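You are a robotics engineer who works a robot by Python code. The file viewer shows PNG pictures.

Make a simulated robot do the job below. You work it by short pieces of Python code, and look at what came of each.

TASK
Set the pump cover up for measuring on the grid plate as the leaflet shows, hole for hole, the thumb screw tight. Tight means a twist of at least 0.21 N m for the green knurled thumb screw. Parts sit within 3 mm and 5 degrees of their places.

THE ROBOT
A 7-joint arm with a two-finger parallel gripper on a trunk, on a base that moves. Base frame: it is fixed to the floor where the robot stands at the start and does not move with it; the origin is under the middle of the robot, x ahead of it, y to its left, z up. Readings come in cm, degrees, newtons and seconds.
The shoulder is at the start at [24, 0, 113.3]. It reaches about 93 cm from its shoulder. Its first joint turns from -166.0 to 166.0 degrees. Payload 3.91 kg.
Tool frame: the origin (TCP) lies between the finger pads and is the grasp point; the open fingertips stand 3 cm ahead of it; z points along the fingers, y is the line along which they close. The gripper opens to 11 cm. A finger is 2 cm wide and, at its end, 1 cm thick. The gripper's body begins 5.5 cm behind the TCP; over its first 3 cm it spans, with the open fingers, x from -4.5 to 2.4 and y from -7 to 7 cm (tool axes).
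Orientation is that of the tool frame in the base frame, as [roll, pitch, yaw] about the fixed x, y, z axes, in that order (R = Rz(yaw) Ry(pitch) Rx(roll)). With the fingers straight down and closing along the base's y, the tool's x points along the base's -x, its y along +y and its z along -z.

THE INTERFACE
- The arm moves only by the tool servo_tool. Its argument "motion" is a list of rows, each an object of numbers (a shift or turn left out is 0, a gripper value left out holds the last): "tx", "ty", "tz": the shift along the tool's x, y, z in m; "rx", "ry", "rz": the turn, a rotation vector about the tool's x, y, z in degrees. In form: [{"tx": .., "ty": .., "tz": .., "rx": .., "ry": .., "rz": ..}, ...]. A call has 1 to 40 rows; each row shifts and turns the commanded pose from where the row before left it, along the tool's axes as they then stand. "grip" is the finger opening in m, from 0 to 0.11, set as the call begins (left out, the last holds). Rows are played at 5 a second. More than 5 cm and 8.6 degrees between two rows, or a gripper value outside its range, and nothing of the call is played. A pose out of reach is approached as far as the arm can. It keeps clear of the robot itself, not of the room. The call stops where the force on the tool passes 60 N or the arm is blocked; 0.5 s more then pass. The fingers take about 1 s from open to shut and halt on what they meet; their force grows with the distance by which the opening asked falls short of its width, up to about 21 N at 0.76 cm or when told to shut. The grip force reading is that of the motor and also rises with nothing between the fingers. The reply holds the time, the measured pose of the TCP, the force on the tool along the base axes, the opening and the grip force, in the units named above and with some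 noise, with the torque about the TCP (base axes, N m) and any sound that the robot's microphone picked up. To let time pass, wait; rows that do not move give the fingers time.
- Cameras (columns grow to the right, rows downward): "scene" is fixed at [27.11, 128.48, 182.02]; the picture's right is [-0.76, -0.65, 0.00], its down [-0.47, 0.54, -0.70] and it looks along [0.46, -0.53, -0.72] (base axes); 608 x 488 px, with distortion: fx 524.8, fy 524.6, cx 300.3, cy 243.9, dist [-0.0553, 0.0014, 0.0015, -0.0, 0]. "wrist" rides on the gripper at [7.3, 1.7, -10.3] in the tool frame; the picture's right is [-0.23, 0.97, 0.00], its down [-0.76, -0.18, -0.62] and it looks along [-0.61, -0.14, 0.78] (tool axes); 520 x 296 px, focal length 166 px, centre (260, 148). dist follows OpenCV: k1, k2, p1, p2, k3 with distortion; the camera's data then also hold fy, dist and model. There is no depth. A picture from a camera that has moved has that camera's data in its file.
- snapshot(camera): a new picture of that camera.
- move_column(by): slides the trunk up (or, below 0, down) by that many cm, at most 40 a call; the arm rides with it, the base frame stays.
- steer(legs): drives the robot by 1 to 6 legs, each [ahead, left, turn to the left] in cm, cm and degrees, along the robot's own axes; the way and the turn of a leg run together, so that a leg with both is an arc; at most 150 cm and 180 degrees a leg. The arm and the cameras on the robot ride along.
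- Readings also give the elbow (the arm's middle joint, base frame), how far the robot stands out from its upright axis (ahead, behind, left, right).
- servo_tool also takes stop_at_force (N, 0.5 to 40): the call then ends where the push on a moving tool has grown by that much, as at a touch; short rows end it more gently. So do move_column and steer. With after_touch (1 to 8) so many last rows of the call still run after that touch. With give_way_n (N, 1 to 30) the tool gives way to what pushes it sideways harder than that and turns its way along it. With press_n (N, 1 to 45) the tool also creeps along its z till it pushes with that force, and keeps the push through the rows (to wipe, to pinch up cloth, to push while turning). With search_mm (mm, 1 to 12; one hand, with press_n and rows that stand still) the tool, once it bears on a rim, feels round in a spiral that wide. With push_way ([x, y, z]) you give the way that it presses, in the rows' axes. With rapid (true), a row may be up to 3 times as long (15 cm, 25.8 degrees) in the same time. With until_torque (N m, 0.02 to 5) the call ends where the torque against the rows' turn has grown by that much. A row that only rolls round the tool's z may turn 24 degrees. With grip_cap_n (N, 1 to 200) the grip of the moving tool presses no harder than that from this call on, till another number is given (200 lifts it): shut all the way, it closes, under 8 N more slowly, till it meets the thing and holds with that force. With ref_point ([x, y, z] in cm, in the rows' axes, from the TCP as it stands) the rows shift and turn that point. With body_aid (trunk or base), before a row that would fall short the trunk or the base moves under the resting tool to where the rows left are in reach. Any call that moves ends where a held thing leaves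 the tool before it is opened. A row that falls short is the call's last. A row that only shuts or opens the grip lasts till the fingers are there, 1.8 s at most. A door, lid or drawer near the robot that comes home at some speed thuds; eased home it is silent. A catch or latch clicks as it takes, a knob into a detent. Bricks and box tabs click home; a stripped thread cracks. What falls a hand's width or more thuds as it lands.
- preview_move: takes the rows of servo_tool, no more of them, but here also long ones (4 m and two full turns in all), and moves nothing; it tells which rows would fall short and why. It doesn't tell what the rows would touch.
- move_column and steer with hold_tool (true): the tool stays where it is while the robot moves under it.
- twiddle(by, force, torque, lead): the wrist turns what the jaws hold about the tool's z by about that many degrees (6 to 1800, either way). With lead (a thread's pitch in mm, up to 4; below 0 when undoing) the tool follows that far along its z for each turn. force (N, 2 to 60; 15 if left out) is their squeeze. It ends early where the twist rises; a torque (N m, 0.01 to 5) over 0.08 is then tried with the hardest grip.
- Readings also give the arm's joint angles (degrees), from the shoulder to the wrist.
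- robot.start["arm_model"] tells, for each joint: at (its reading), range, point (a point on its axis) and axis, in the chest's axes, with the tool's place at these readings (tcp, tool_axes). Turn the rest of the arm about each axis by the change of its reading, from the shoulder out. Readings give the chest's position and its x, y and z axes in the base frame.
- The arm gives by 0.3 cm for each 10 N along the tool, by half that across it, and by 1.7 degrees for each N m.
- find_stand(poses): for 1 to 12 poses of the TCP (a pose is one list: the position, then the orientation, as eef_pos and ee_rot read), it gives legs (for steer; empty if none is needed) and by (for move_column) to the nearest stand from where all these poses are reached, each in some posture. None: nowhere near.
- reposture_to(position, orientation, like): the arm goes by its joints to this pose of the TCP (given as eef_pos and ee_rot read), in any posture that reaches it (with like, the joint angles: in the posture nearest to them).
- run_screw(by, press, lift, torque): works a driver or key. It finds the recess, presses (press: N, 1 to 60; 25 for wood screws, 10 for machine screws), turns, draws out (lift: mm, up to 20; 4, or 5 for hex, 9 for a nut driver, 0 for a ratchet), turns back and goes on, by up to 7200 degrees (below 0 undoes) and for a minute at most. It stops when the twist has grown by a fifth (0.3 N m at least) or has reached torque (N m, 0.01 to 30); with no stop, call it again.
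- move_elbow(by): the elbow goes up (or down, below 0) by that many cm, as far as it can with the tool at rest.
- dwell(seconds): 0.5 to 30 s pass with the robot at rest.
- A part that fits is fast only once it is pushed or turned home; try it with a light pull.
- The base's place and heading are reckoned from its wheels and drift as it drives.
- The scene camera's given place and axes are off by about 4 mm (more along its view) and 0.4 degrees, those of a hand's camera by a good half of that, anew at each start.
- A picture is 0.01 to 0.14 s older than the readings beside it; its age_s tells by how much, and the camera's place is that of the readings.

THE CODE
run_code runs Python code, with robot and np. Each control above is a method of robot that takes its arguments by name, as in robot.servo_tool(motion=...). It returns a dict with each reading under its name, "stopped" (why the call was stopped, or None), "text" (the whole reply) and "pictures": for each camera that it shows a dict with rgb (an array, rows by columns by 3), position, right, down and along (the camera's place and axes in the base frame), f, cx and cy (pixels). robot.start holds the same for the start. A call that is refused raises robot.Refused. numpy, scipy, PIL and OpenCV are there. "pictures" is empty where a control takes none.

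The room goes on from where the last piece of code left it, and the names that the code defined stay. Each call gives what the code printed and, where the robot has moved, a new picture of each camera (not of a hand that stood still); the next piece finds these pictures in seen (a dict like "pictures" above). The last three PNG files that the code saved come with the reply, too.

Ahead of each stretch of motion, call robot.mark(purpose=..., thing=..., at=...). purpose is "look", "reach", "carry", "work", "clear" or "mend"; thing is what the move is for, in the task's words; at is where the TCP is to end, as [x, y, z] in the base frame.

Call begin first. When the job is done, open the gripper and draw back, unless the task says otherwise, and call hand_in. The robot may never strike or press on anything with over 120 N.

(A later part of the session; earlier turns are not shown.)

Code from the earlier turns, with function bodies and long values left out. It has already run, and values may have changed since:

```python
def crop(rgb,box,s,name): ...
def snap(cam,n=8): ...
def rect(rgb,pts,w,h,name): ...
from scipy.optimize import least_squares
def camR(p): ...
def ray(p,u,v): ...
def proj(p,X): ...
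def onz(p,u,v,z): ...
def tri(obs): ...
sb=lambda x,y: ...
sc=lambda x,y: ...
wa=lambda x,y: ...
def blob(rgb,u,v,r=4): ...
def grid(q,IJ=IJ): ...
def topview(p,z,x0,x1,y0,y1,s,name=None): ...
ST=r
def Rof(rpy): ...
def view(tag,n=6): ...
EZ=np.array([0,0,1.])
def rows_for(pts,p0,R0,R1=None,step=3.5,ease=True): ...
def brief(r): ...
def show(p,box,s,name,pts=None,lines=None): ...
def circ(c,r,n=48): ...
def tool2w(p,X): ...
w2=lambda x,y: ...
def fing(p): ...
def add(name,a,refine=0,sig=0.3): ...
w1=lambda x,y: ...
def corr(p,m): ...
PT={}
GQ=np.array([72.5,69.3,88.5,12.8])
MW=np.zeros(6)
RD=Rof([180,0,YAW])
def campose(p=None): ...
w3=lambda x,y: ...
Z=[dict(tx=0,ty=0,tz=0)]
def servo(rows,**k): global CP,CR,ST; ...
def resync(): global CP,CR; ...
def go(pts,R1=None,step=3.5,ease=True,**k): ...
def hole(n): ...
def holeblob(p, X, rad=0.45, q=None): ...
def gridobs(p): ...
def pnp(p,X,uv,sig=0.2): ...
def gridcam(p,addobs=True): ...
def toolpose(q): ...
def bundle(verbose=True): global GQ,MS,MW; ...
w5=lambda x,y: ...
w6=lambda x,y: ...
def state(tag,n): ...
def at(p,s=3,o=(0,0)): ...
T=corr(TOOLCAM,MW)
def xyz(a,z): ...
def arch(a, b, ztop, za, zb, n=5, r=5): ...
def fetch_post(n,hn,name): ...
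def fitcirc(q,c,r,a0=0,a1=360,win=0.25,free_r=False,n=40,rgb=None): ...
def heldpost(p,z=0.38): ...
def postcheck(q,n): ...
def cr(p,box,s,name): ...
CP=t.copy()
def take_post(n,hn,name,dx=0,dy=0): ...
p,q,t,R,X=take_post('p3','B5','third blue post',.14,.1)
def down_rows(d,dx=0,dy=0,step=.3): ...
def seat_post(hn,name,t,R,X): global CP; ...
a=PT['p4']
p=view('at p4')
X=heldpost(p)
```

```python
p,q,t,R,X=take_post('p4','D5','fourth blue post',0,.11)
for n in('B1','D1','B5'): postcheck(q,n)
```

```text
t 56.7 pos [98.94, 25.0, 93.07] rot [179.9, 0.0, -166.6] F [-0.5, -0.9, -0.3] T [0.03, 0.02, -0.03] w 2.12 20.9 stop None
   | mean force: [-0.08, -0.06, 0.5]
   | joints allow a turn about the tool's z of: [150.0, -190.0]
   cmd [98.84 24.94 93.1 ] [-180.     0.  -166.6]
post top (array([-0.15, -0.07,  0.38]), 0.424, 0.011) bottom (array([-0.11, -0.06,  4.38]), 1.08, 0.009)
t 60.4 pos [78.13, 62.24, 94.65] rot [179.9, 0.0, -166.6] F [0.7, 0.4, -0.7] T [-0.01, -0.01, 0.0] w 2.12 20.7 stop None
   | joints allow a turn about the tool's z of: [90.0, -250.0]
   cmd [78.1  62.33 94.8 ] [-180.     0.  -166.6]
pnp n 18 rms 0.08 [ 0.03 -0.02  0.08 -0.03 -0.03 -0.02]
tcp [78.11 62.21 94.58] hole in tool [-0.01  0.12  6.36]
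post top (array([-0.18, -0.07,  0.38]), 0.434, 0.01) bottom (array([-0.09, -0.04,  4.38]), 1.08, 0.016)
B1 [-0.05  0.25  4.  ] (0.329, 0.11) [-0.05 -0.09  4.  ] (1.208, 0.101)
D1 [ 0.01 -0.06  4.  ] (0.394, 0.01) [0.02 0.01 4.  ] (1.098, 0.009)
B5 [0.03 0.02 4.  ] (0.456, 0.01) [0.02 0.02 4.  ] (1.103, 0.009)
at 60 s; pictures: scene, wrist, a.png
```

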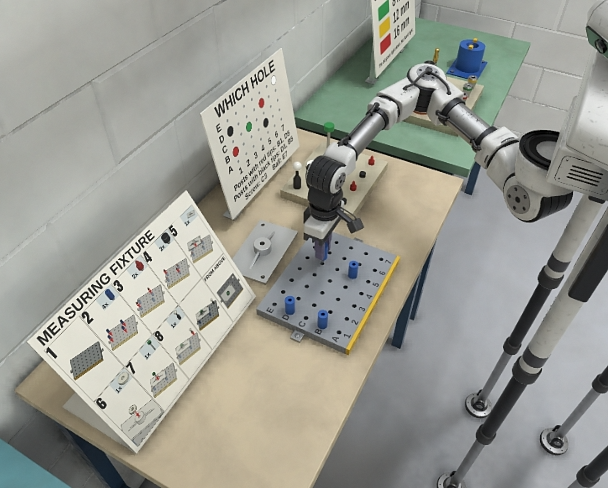

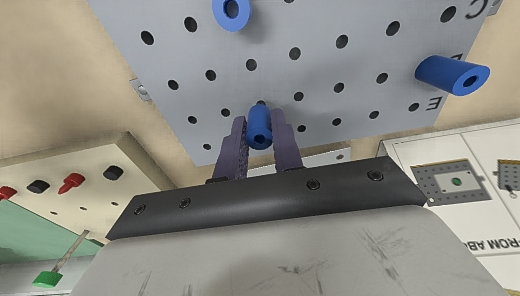

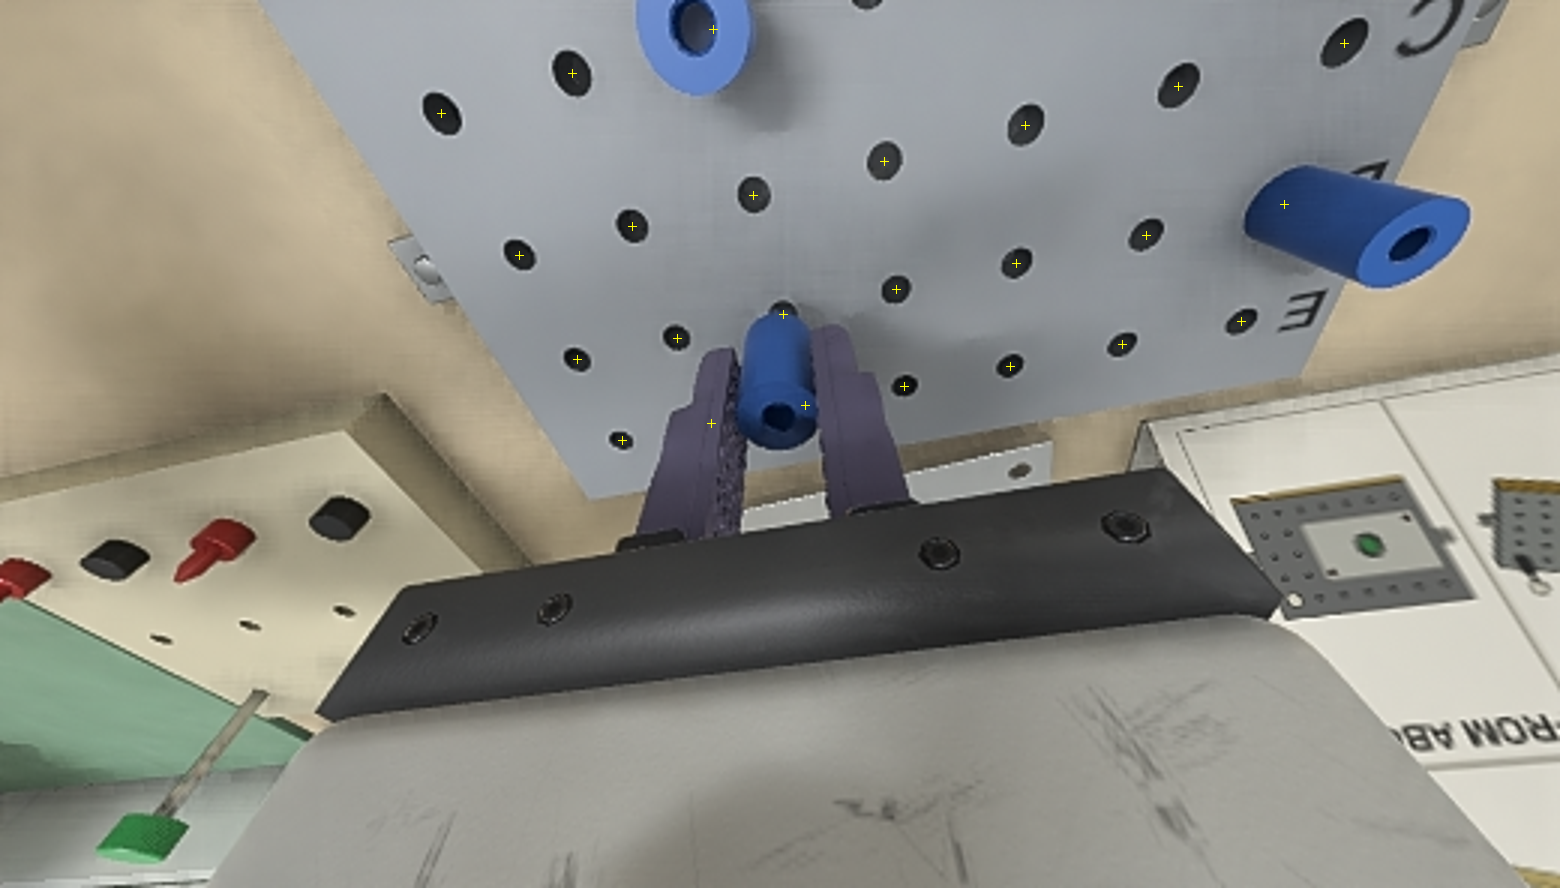

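```python
WD5=p; qD5=q
X=heldpost(p,.22)
def seat_post(hn,name,t,R,X):
    global CP
    CP=t.copy(); e=R.inv().apply(hole(hn)-t)-X
    robot.mark(purpose='work',thing=name+', pressed into '+hn,at=list(map(float,xyz(hole(hn),92.5))))
    servo(down_rows(e[2]+.4,e[0],e[1])+Z*2,stop_at_force=16)
    p,q,t,R=state('press '+hn,hn); heldpost(p,.22); postcheck(q,hn)
    a=fitcirc(q,hole(hn)+4*EZ,.42,free_r=True)[0]-hole(hn)
    assert abs(t[2]-92.45)<.2 and np.hypot(*a[:2])<.1
    robot.mark(purpose='clear',thing=name,at=list(map(float,xyz(CP,98))))
    servo([dict(tz=float(CP[2]-t[2])/100+.0005)]+Z*2,grip=0.04)
    p,q,t,R=state('released '+hn,hn); CP=t.copy()
seat_post('D5','fourth blue post',t,R,X)
a=PT['r1']; robot.mark(purpose='reach',thing='first red tip',at=list(map(float,xyz(a,92))))
go(arch(CP,xyz(a,94.5),98.5,96.2,96),RD,step=4.5)
p=view('above r1'); Wr1=p; show(corr(p,MW),(0,0,520,296),3,'a.png',pts=list(PT.values()))
show(qD5,(0,150,140,220),8,'b.png',lines=[circ(xyz(PT[n],z),1) for n in('r1','k1','k2') for z in(88.7,89.9)])
```

```text
post top (array([-0.06, -0.04,  0.22]), 0.427, 0.01) bottom (array([-0.02, -0.03,  4.22]), 1.08, 0.012)
t 62.7 pos [78.01, 62.42, 92.38] rot [179.9, 0.0, -166.6] F [0.0, -0.5, 2.6] T [0.01, 0.0, 0.01] w 2.12 20.5 stop None
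   | mean force: [0.49, -0.62, 3.89]
   | joints allow a turn about the tool's z of: [90.0, -250.0]
   cmd [78.06 62.35 92.04] [-180.     0.  -166.6]
pnp n 18 rms 0.09 [ 0.02 -0.06  0.02 -0.05 -0.06  0.12]
tcp [78.07 62.37 92.34] hole in tool [-0.02 -0.05  4.11]
post top (array([-0.09, -0.04,  0.22]), 0.446, 0.009) bottom (array([-0.04, -0.04,  4.22]), 1.08, 0.009)
D5 [-0.01  0.02  4.  ] (0.443, 0.01) [-0.01  0.    4.  ] (1.097, 0.024)
t 63.4 pos [77.98, 62.37, 92.58] rot [179.9, 0.0, -166.6] F [-0.3, -0.1, -0.1] T [-0.02, 0.02, -0.02] w 4.02 0.2 stop None
   | mean force: [0.24, 0.09, -0.41]
   | joints allow a turn about the tool's z of: [90.0, -250.0]
   cmd [78.06 62.35 92.29] [-180.     0.  -166.6]
pnp n 14 rms 0.07 [ 0.08 -0.05 -0.09 -0.    0.02  0.1 ]
tcp [78.05 62.38 92.43] hole in tool [-0.03 -0.06  4.21]
t 66.1 pos [88.99, 35.94, 94.47] rot [179.9, 0.0, -166.6] F [-0.3, -0.5, -0.3] T [-0.02, -0.01, 0.01] w 4.02 0.0 stop None
   | joints allow a turn about the tool's z of: [130.0, -210.0]
   cmd [88.99 36.02 94.5 ] [-180.     0.  -166.6]
at 66 s; pictures: scene, wrist, a.png, b.png
```

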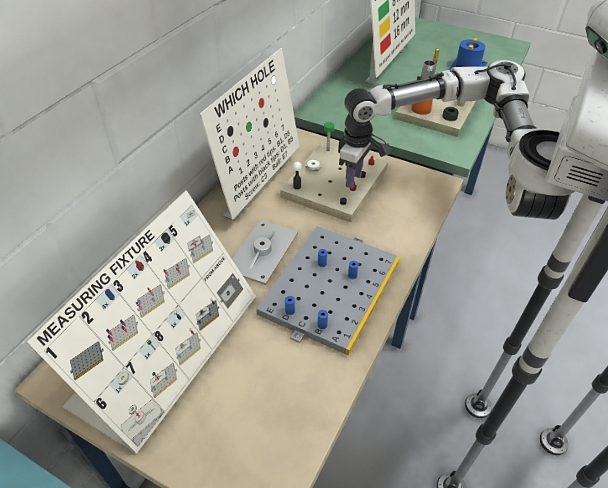

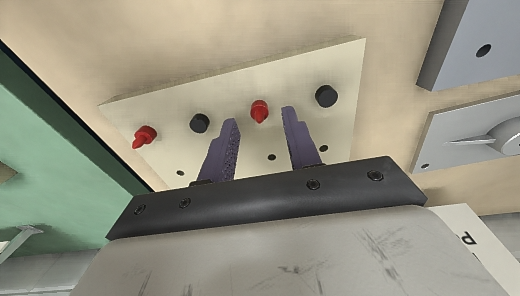

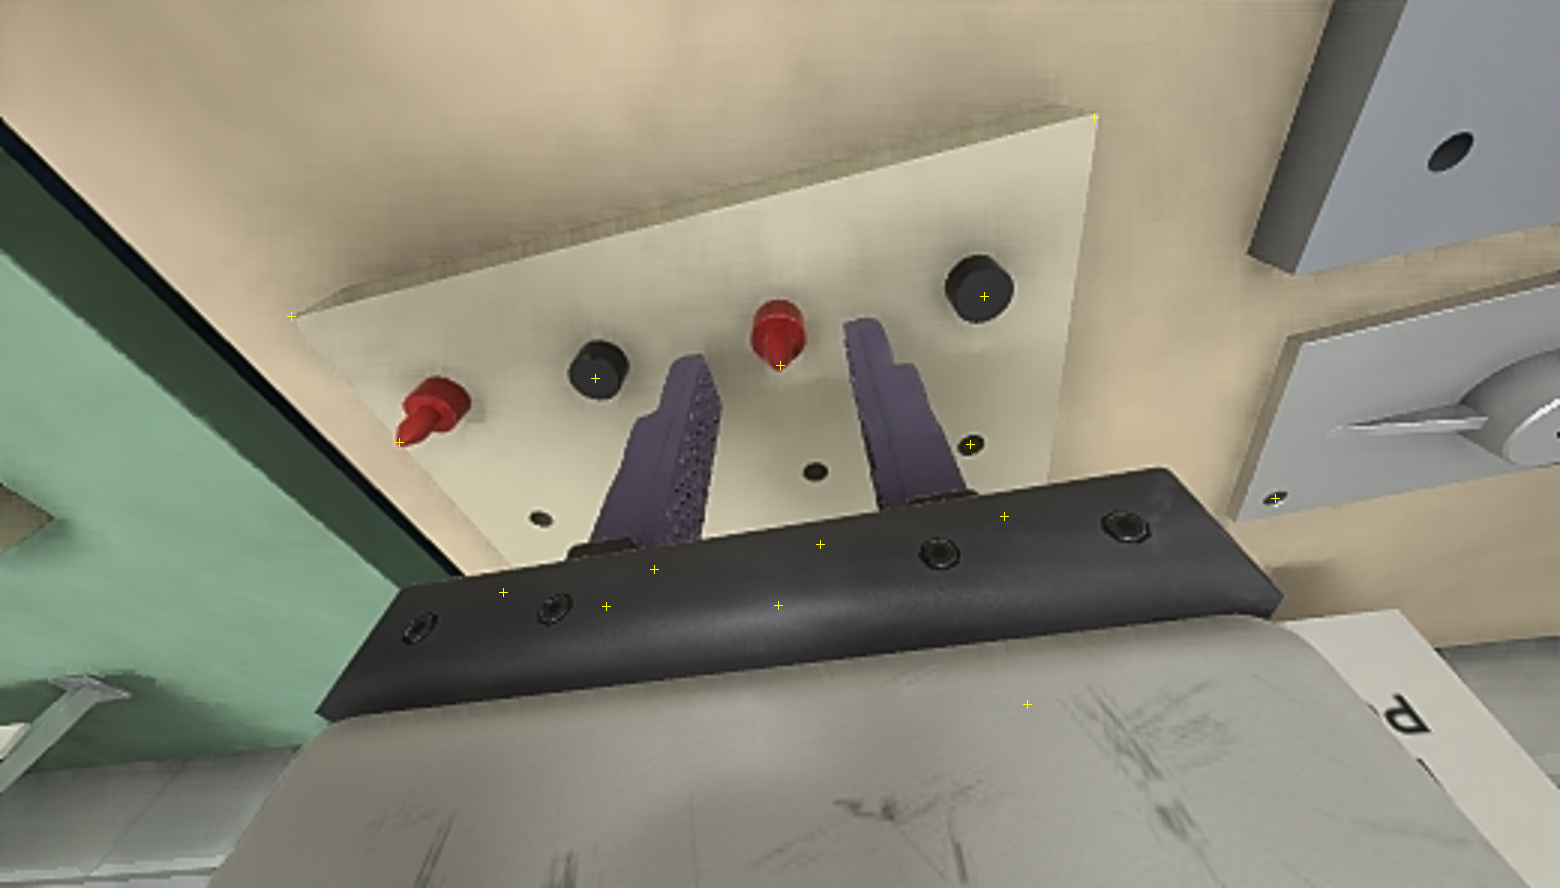

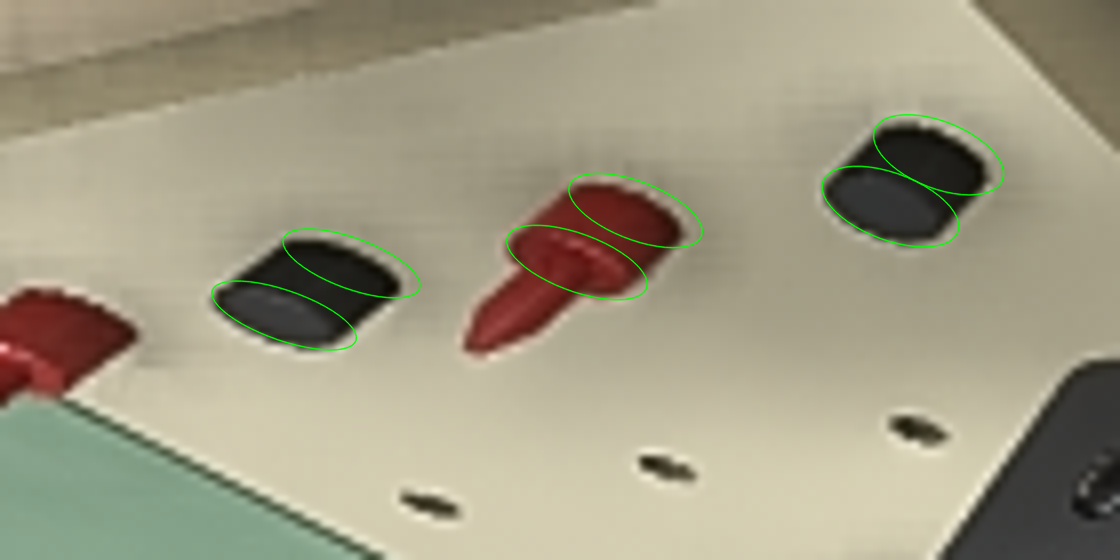

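```python
TRZ=88.74
def heldtip(p,zb,c0=(0,-.04),black=False):
    b=fitcirc(T,[*c0,zb],.9,-50,75,rgb=p['rgb'],win=.3)
    a=fitcirc(T,[*b[0][:2],zb-1.2],.9,130,255,rgb=p['rgb']) if black else None
    print('tip bottom',b,'top',a); return b[0]
def zest(p): return np.mean([CP[2],p['eef'][2],toolpose(corr(p,MW))[0][2]])
def showT(p,lines,name,box=(215,80,305,160),s=10):
    q=dict(T); q['rgb']=p['rgb']; show(q,box,s,name,lines=lines)
z=zest(p); X=heldtip(p,z-TRZ); print(z)
d=z-92.0
servo([dict(tx=X[0]/100,ty=(X[1]+.04)/100,tz=d*.004),dict(tz=d*.0035),dict(tz=d*.0025)])
p=view('at r1'); z=zest(p); X=heldtip(p,z-TRZ); print(z)
showT(p,[circ(X,.9),circ(X-1.2*EZ,.9),circ(X-3*EZ,.15)],'a.png')
```

```text
tip bottom (array([-0.05, -0.05,  5.71]), 0.9, 0.01) top None
94.4465490387178
t 67.0 pos [89.0, 36.12, 92.04] rot [179.9, 0.0, -166.6] F [-0.1, 0.5, -0.3] T [0.03, -0.01, 0.0] w 4.02 0.0 stop None
   | joints allow a turn about the tool's z of: [130.0, -210.0]
   cmd [89.05 36.02 92.05] [-180.     0.  -166.6]
tip bottom (array([-0.02, -0.09,  3.29]), 0.9, 0.009) top None
92.02534408803062
at 67 s; pictures: scene, wrist, a.png
```

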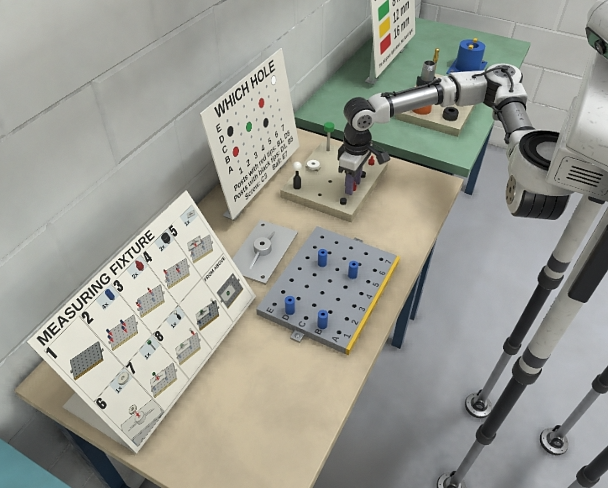

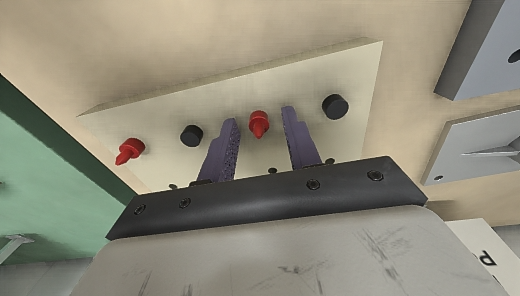

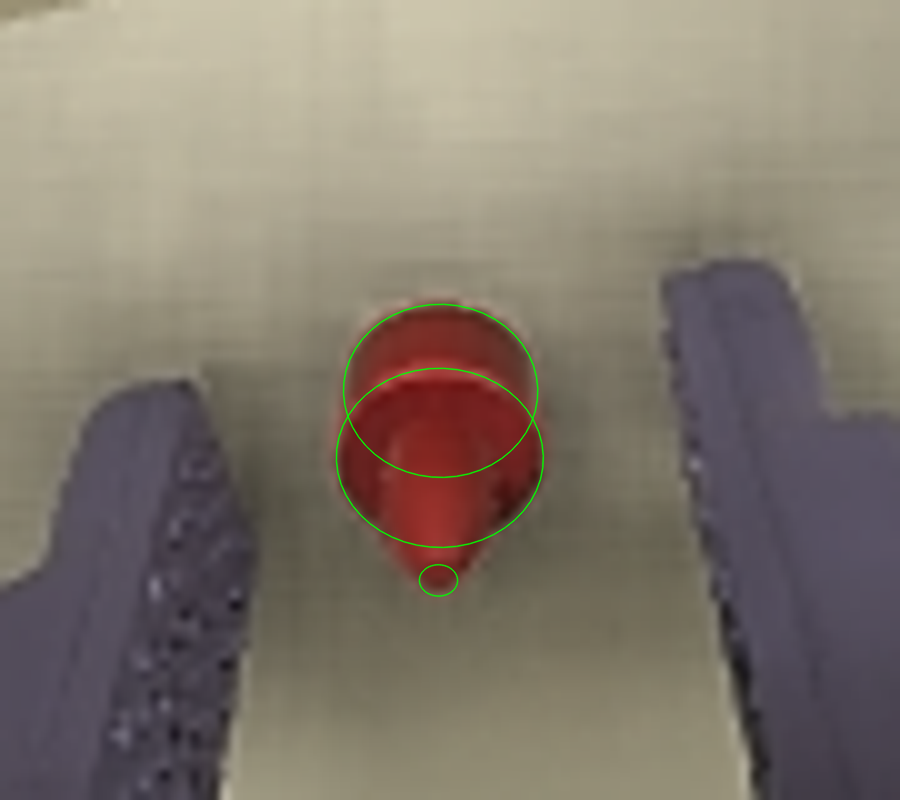

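```python
def take_tip(hn,name,X,black=False,ztop=100.5):
    h=hole(hn); zb=X[2]
    servo([dict(tx=X[0]/100,ty=(X[1]+.04)/100)]+Z*3,grip=0.0)
    if ST['grip_force']<19: servo(Z,grip=0.0)
    p=view('gripped '+name); heldtip(p,zb,black=black)
    assert 1.55<ST['grip_width']<1.9
    robot.mark(purpose='carry',thing=name+' to the post in '+hn,at=list(map(float,xyz(h,95.5))))
    go(arch(CP,xyz(h,97.8),ztop,96.5,99),RD,step=4.5)
    p=view('above '+hn); q=gridcam(p,False); t,R=toolpose(q); print('tcp',t,'top in tool',R.inv().apply(h+4*EZ-t)); X=heldtip(p,zb,black=black)
    Ht=R.inv().apply(h+4*EZ-t)
    showT(p,[circ(X,.9),circ(X-1.2*EZ,.9),circ(X-3*EZ,.15),circ(Ht,1.1),circ(Ht,.42)],'a.png'); return p,q,t,R,X
p,q,t,R,X=take_tip('B1','first red tip',X)
show(snap('scene'),(295,270,350,335),14,'c.png')
```

```text
t 68.4 pos [88.99, 36.12, 92.04] rot [179.9, 0.0, -166.6] F [-0.6, -0.4, -0.6] T [0.04, 0.02, 0.0] w 1.67 21.2 stop None
   | mean force: [0.19, -0.21, 0.1]
   | joints allow a turn about the tool's z of: [130.0, -210.0]
   cmd [89.07 35.98 92.05] [-180.     0.  -166.6]
tip bottom (array([-0.02, -0.06,  3.29]), 0.9, 0.011) top None
t 72.3 pos [66.61, 76.14, 97.73] rot [179.9, 0.0, -166.6] F [0.1, 0.1, -0.8] T [-0.02, 0.02, -0.03] w 1.67 21.0 stop None
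   | joints allow a turn about the tool's z of: [70.0, -270.0]
   cmd [66.63 76.05 97.8 ] [-180.     0.  -166.6]
pnp n 23 rms 0.39 [ 0.06  0.03 -0.03 -0.02 -0.01  0.09]
tcp [66.54 76.15 97.79] top in tool [-0.06 -0.12  5.56]
tip bottom (array([ 0.01, -0.05,  3.29]), 0.9, 0.017) top None
at 72 s; pictures: scene, wrist, a.png, c.png
```

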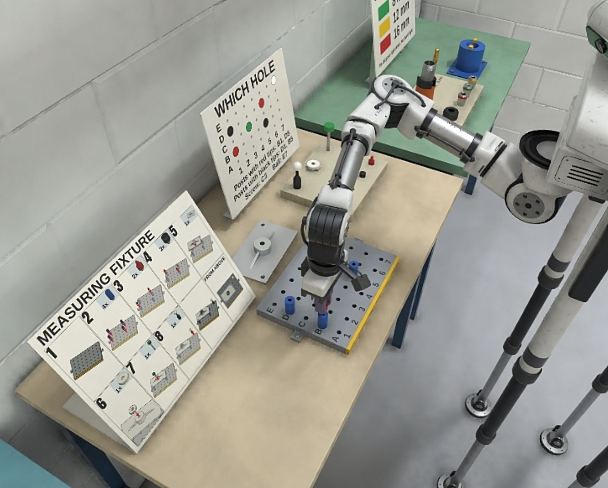

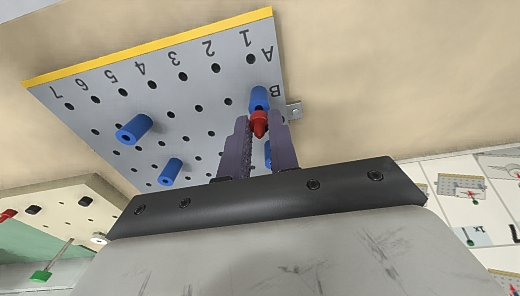

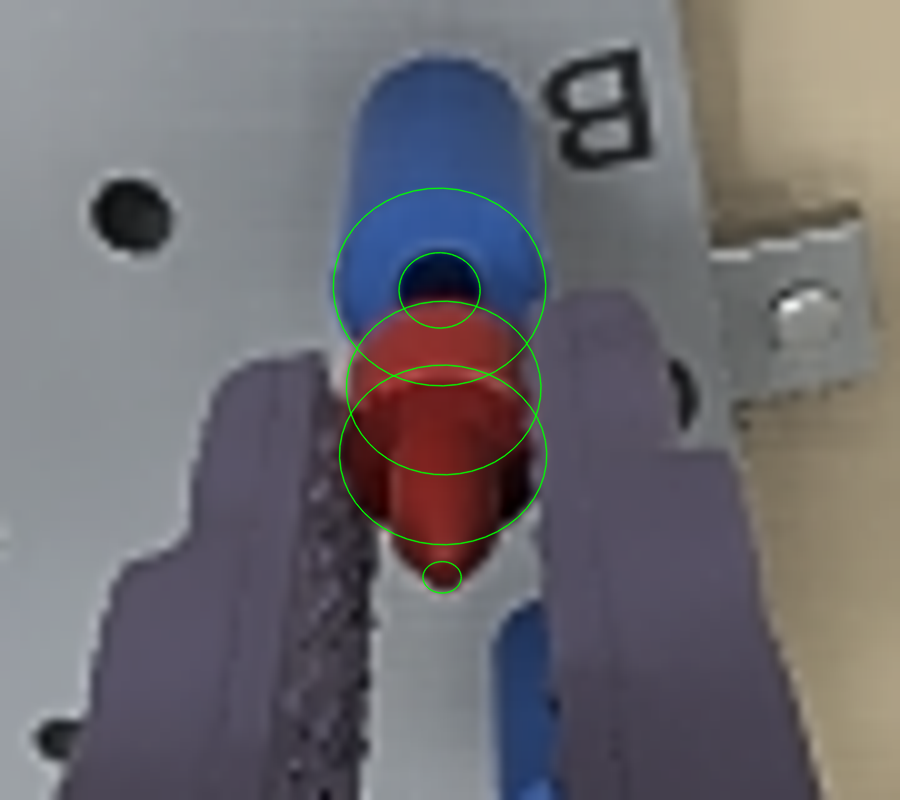

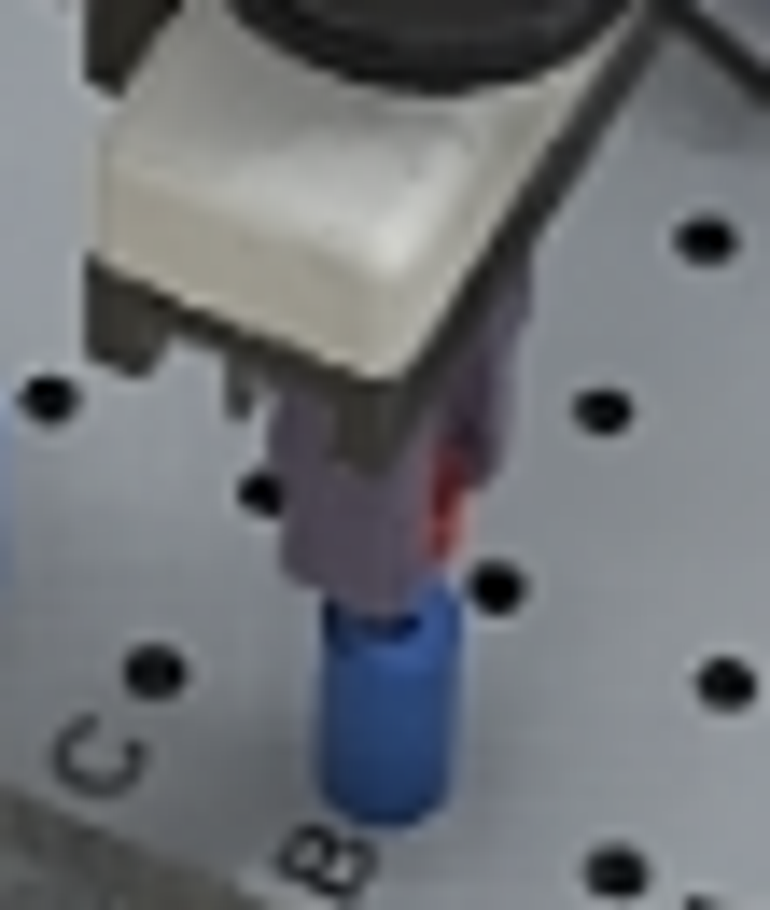

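```python
def pnp(p,X,uv,sig=0.15):
    X=np.array(X);uv=np.array(uv)
    for it in range(4):
        f=least_squares(lambda d:np.r_[((proj(corr(p,MW+d),X)-uv)/sig).ravel(),d/np.array([.07]*3+[.1]*3)],np.zeros(6),loss='soft_l1')
        e=np.linalg.norm(f.fun[:-6].reshape(-1,2),axis=1)*sig; k=e<max(.35,3*np.median(e))
        if k.all(): break
        X=X[k];uv=uv[k]
    print('pnp n',len(X),'rms',(np.std(f.fun[:-6])*sig).round(2),f.x); return corr(p,MW+f.x)
def seat_tip(hn,name,p,X,black=False):
    global CP
    q=gridcam(p,False); t,R=toolpose(q)
    CP=t.copy(); e=R.inv().apply(hole(hn)+4*EZ-t)-X; print('err',e)
    robot.mark(purpose='work',thing=name+', pressed into the post in '+hn,at=list(map(float,xyz(hole(hn),95.5))))
    servo(down_rows(e[2]+.42,e[0],e[1],.25)+Z*2,stop_at_force=16)
    p=view('press '+hn); q=gridcam(p,False); t,R=toolpose(q); Ht=R.inv().apply(hole(hn)+4*EZ-t); print('tcp',t,'top in tool',Ht); X=heldtip(p,X[2],black=black)
    showT(p,[circ(Ht,.9),circ(Ht-1.2*EZ,.9),circ(Ht-3*EZ,.15),circ(Ht,1.1),circ(Ht+4*EZ,1.1)],'a.png'); return p,q,t,R,X,Ht
X=np.array([-.01,-.05,3.29])
p,q,t,R,X,Ht=seat_tip('B1','first red tip',p,X)
```

```text
pnp n 22 rms 0.06 [ 0.06  0.03 -0.03 -0.02 -0.01  0.11]
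err [-0.05 -0.07  2.27]
t 75.0 pos [66.72, 76.24, 95.44] rot [179.8, 0.1, -166.6] F [0.3, 0.9, 6.1] T [0.01, 0.0, 0.03] w 1.67 20.8 stop None
   | mean force: [-0.18, 0.19, 4.83]
   | joints allow a turn about the tool's z of: [70.0, -270.0]
   cmd [66.6  76.09 95.09] [-180.     0.  -166.6]
pnp n 18 rms 0.05 [-0.02  0.05  0.02 -0.04  0.05 -0.  ]
tcp [66.65 76.09 95.43] top in tool [ 0.03 -0.04  3.21]
tip bottom (array([-0.01, -0.07,  3.29]), 0.9, 0.008) top None
at 75 s; pictures: scene, wrist, a.png
```

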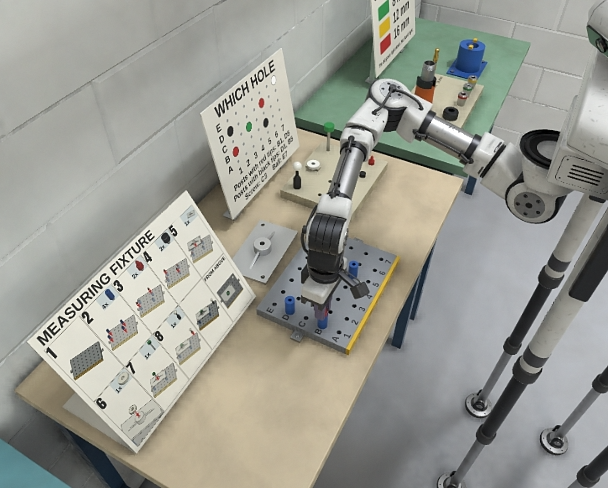

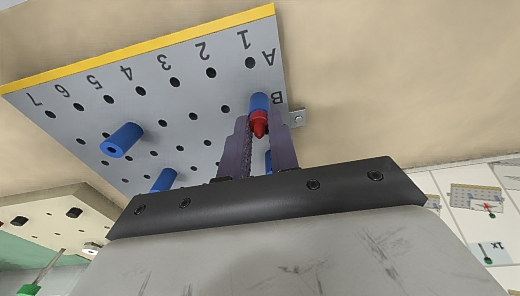

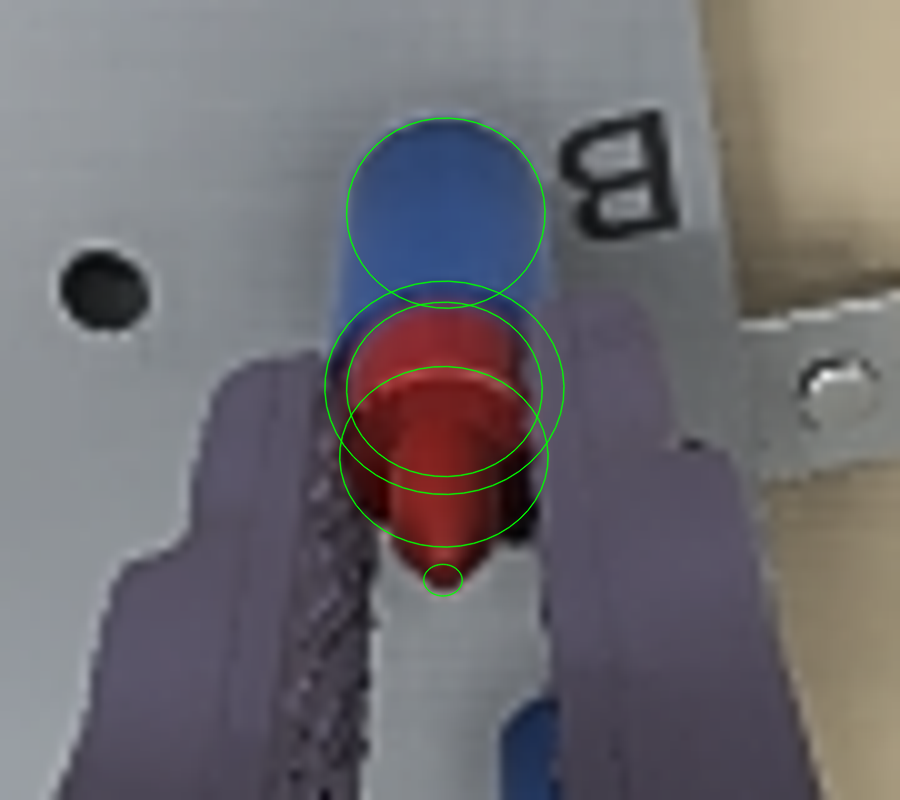

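```python
servo([dict(tz=.0028)]+Z*2)
p=view('press B1'); q=gridcam(p,False); t2,R=toolpose(q); print(t2,t2-t); heldtip(p,3.21)
def release_tip(name,t,hn):
    global CP
    robot.mark(purpose='clear',thing=name,at=list(map(float,xyz(CP,100))))
    servo([dict(tz=float(CP[2]-t[2])/100+.001)]+Z*2,grip=0.04)
    p=view('released '+hn); q=gridcam(p,False); t,R=toolpose(q); CP=t.copy(); Ht=R.inv().apply(hole(hn)+4*EZ-t); print('top in tool',Ht); heldtip(p,Ht[2])
    showT(p,[circ(Ht,.9),circ(Ht-1.2*EZ,.9),circ(Ht-3*EZ,.15),circ(Ht,1.1),circ(Ht+4*EZ,1.1)],'b.png')
def reach_tip(n,name,black=False):
    a=PT[n]; robot.mark(purpose='reach',thing=name,at=list(map(float,xyz(a,92))))
    go(arch(CP,xyz(a,92.15),101,99.3,96),RD,step=4.5)
    p=view('at '+n); z=zest(p); X=heldtip(p,z-TRZ,black=black); print(z)
    showT(p,[circ(X,.9),circ(X-1.2*EZ,.9),circ(X-3*EZ,.15)],'c.png'); return p,X
assert abs(t2[2]-t[2])<.08
release_tip('first red tip',t2,'B1')
p,X=reach_tip('r2','second red tip')
```

```text
t 75.7 pos [66.72, 76.23, 95.43] rot [179.8, 0.2, -166.5] F [1.8, 0.6, 12.8] T [0.02, 0.04, 0.01] w 1.67 21.3 stop None
   | mean force: [-0.01, 0.42, 12.42]
   | joints allow a turn about the tool's z of: [70.0, -270.0]
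   cmd [66.6  76.09 94.81] [-180.     0.  -166.6]
pnp n 18 rms 0.05 [-0.02  0.05  0.02 -0.04  0.06 -0.  ]
[66.65 76.07 95.42] [ 0.   -0.02 -0.  ]
tip bottom (array([ 0.02, -0.05,  3.21]), 0.9, 0.008) top None
t 76.4 pos [66.71, 76.22, 95.43] rot [179.8, 0.2, -166.5] F [0.5, 0.0, 0.4] T [-0.02, 0.03, -0.01] w 3.98 0.2 stop None
   | mean force: [0.28, -0.13, -0.07]
   | joints allow a turn about the tool's z of: [70.0, -270.0]
   cmd [66.6  76.09 95.32] [-180.     0.  -166.6]
pnp n 18 rms 0.06 [-0.01  0.05  0.03 -0.04  0.06 -0.01]
top in tool [ 0.03 -0.03  3.19]
tip bottom (array([ 0.02, -0.04,  3.19]), 0.9, 0.008) top None
t 81.1 pos [92.05, 23.27, 92.23] rot [179.8, 0.1, -166.5] F [-0.2, -0.6, 0.2] T [0.02, -0.03, 0.03] w 3.98 0.1 stop None
   | joints allow a turn about the tool's z of: [150.0, -190.0]
   cmd [91.97 23.27 92.15] [-180.     0.  -166.6]
tip bottom (array([-0.19,  0.11,  3.41]), 0.9, 0.009) top None
92.15070487458303
at 81 s; pictures: scene, wrist, b.png, c.png
```

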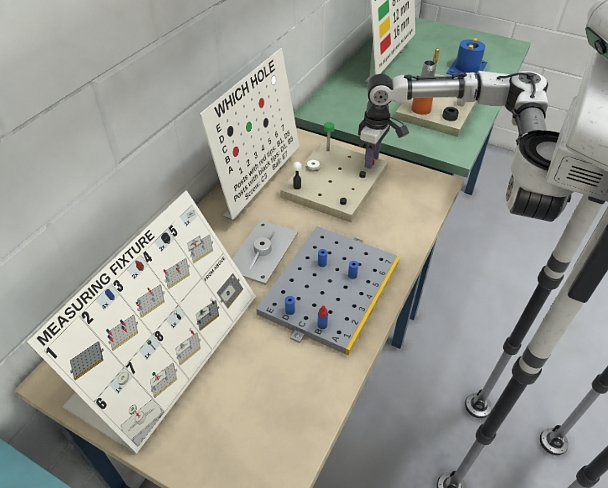

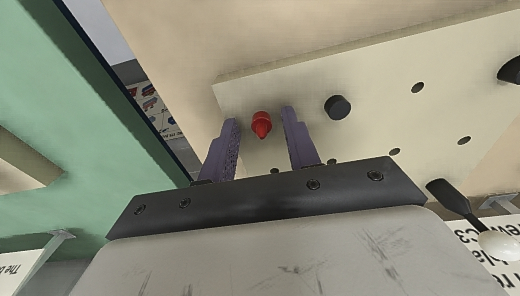

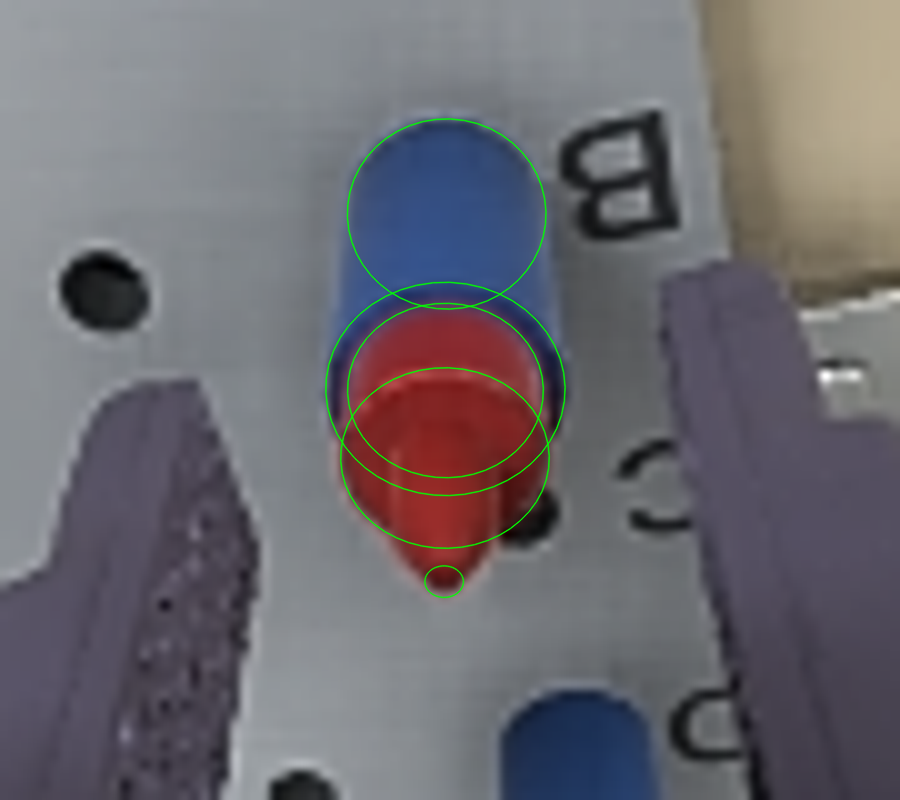

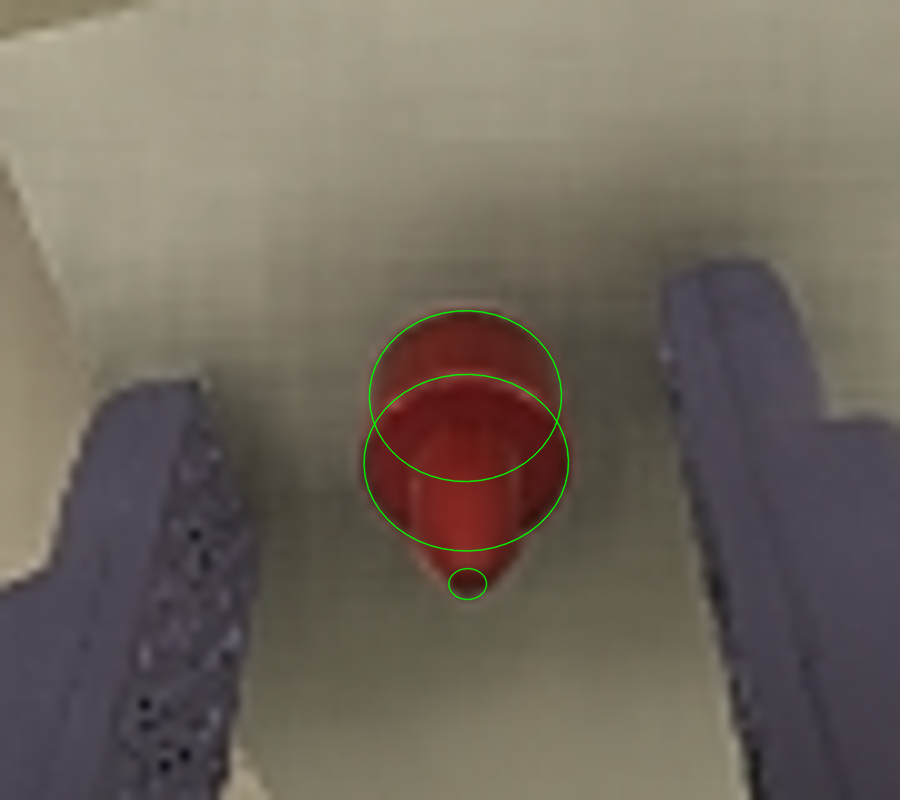

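```python
TRZ=88.8; X=heldtip(p,zest(p)-TRZ); CR=Rof([179.85,0.1,-166.53])
p,q,t,R,X=take_tip('D5','second red tip',X,ztop=100)
import shutil; shutil.copy('a.png','b.png')
def seat_tip(hn,name,p,X,black=False):
    global CP
    q=gridcam(p,False); t,R=toolpose(q)
    CP=t.copy(); e=R.inv().apply(hole(hn)+4*EZ-t)-X; print('err',e); assert np.hypot(*e[:2])<.4
    robot.mark(purpose='work',thing=name+', pressed into the post in '+hn,at=list(map(float,xyz(hole(hn),95.5))))
    servo(down_rows(e[2]+.52,e[0],e[1],.25)+Z*2,stop_at_force=20)
    p=view('press '+hn); q=gridcam(p,False); t,R=toolpose(q); Ht=R.inv().apply(hole(hn)+4*EZ-t); print('tcp',t,'top in tool',Ht); X=heldtip(p,X[2],black=black)
    showT(p,[circ(Ht,.9),circ(Ht-1.2*EZ,.9),circ(Ht-3*EZ,.15),circ(Ht,1.1),circ(Ht+4*EZ,1.1)],'a.png'); return p,q,t,R,X,Ht
assert np.hypot(X[0],X[1]+.04)<.15
p,q,t,R,X,Ht=seat_tip('D5','second red tip',p,X)
```

```text
tip bottom (array([-0.16,  0.12,  3.35]), 0.9, 0.009) top None
t 81.9 pos [92.21, 23.47, 92.16] rot [179.9, 0.1, -166.5] F [-0.2, -1.9, 0.7] T [-0.04, -0.02, -0.04] w 1.65 21.0 stop None
   | mean force: [-0.35, -0.66, -0.02]
   | joints allow a turn about the tool's z of: [150.0, -190.0]
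   cmd [92.09 23.46 92.15] [ 179.85    0.1  -166.53]
tip bottom (array([ 0.05, -0.05,  3.35]), 0.9, 0.011) top None
t 85.4 pos [78.18, 62.35, 97.79] rot [179.9, 0.2, -166.6] F [0.8, -1.5, -0.3] T [0.03, -0.01, 0.02] w 1.65 21.2 stop None
   | joints allow a turn about the tool's z of: [90.0, -250.0]
   cmd [78.1  62.33 97.8 ] [ 180.     0.  -166.6]
pnp n 18 rms 0.07 [ 0.11 -0.07 -0.06  0.02 -0.02  0.11]
tcp [78.2  62.26 97.7 ] top in tool [0.09 0.09 5.47]
tip bottom (array([ 0.07, -0.02,  3.35]), 0.9, 0.009) top None
pnp n 18 rms 0.07 [ 0.11 -0.07 -0.06  0.02 -0.02  0.11]
err [0.02 0.11 2.12]
t 88.1 pos [78.12, 62.49, 95.61] rot [179.9, 0.4, -166.6] F [1.7, 0.4, 12.8] T [0.02, -0.08, 0.0] w 1.65 20.7 stop None
   | mean force: [2.27, -0.29, 11.91]
   | joints allow a turn about the tool's z of: [90.0, -250.0]
   cmd [78.16 62.37 95.05] [ 180.     0.  -166.6]
pnp n 18 rms 0.07 [ 0.06  0.   -0.06 -0.03  0.06 -0.02]
tcp [78.1  62.41 95.54] top in tool [ 0.05 -0.09  3.31]
tip bottom (array([ 0.06, -0.05,  3.35]), 0.9, 0.01) top None
at 88 s; pictures: scene, wrist, b.png, a.png
```

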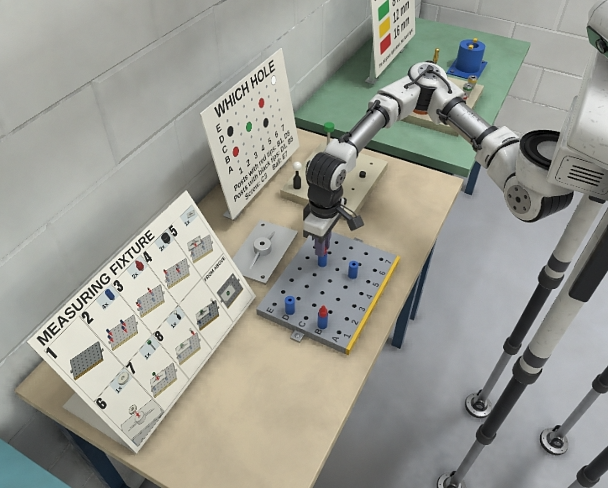

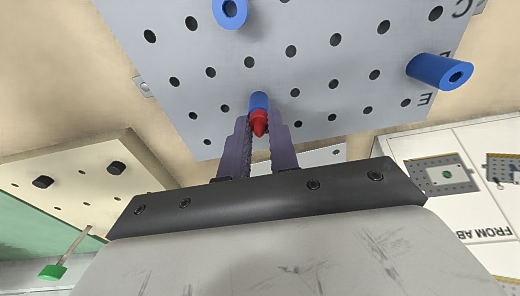

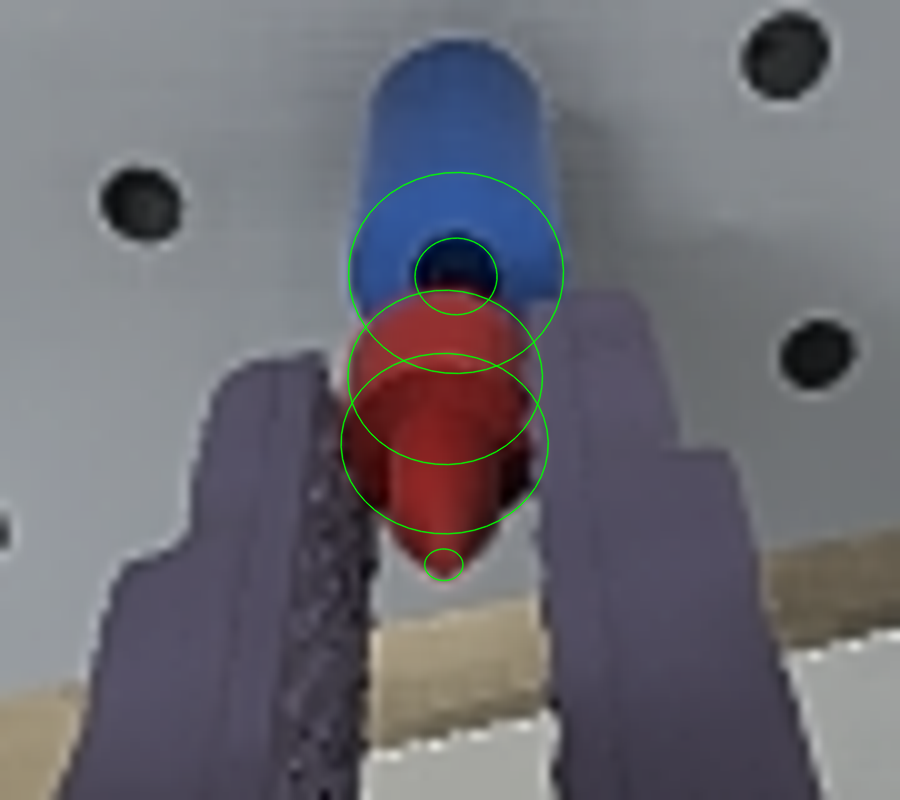

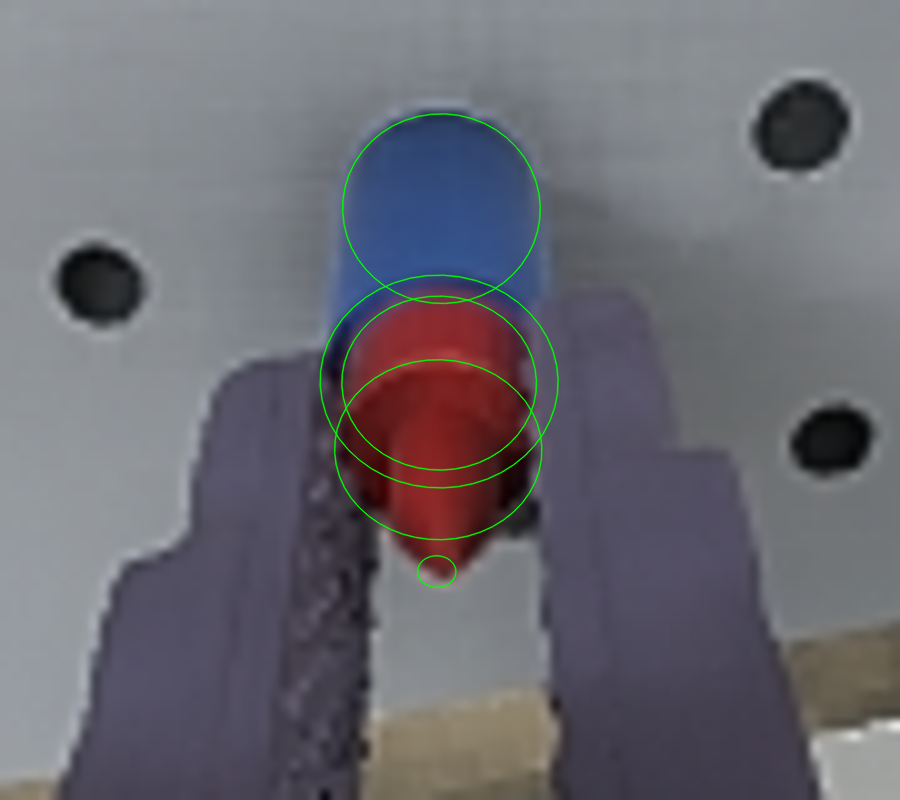

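```python
release_tip('second red tip',t,'D5')
CR=Rof([179.92,0.12,-166.6])
p,X=reach_tip('k1','first black tip',True)
```

```text
t 88.8 pos [78.07, 62.27, 95.25] rot [-179.9, 0.0, -166.5] F [-0.4, -0.1, 0.2] T [0.03, -0.01, 0.01] w 3.98 0.1 stop None
   | mean force: [0.21, 0.03, 0.63]
   | joints allow a turn about the tool's z of: [90.0, -250.0]
   cmd [78.16 62.37 95.44] [ 180.     0.  -166.6]
pnp n 17 rms 0.06 [ 0.01 -0.03  0.   -0.05  0.03  0.04]
top in tool [-0.04 -0.05  3.08]
tip bottom (array([-0.03, -0.02,  3.08]), 0.9, 0.014) top None
t 91.5 pos [87.75, 42.44, 92.31] rot [-179.9, 0.0, -166.5] F [0.7, 0.0, 0.3] T [0.02, 0.01, 0.03] w 3.98 0.1 stop None
   | joints allow a turn about the tool's z of: [120.0, -220.0]
   cmd [87.53 42.29 92.15] [ 180.     0.  -166.6]
tip bottom (array([0.09, 0.02, 3.46]), 0.9, 0.009) top (array([0.15, 0.03, 2.26]), 0.9, 0.009)
92.25581303301054
at 91 s; pictures: scene, wrist, b.png, c.png
```

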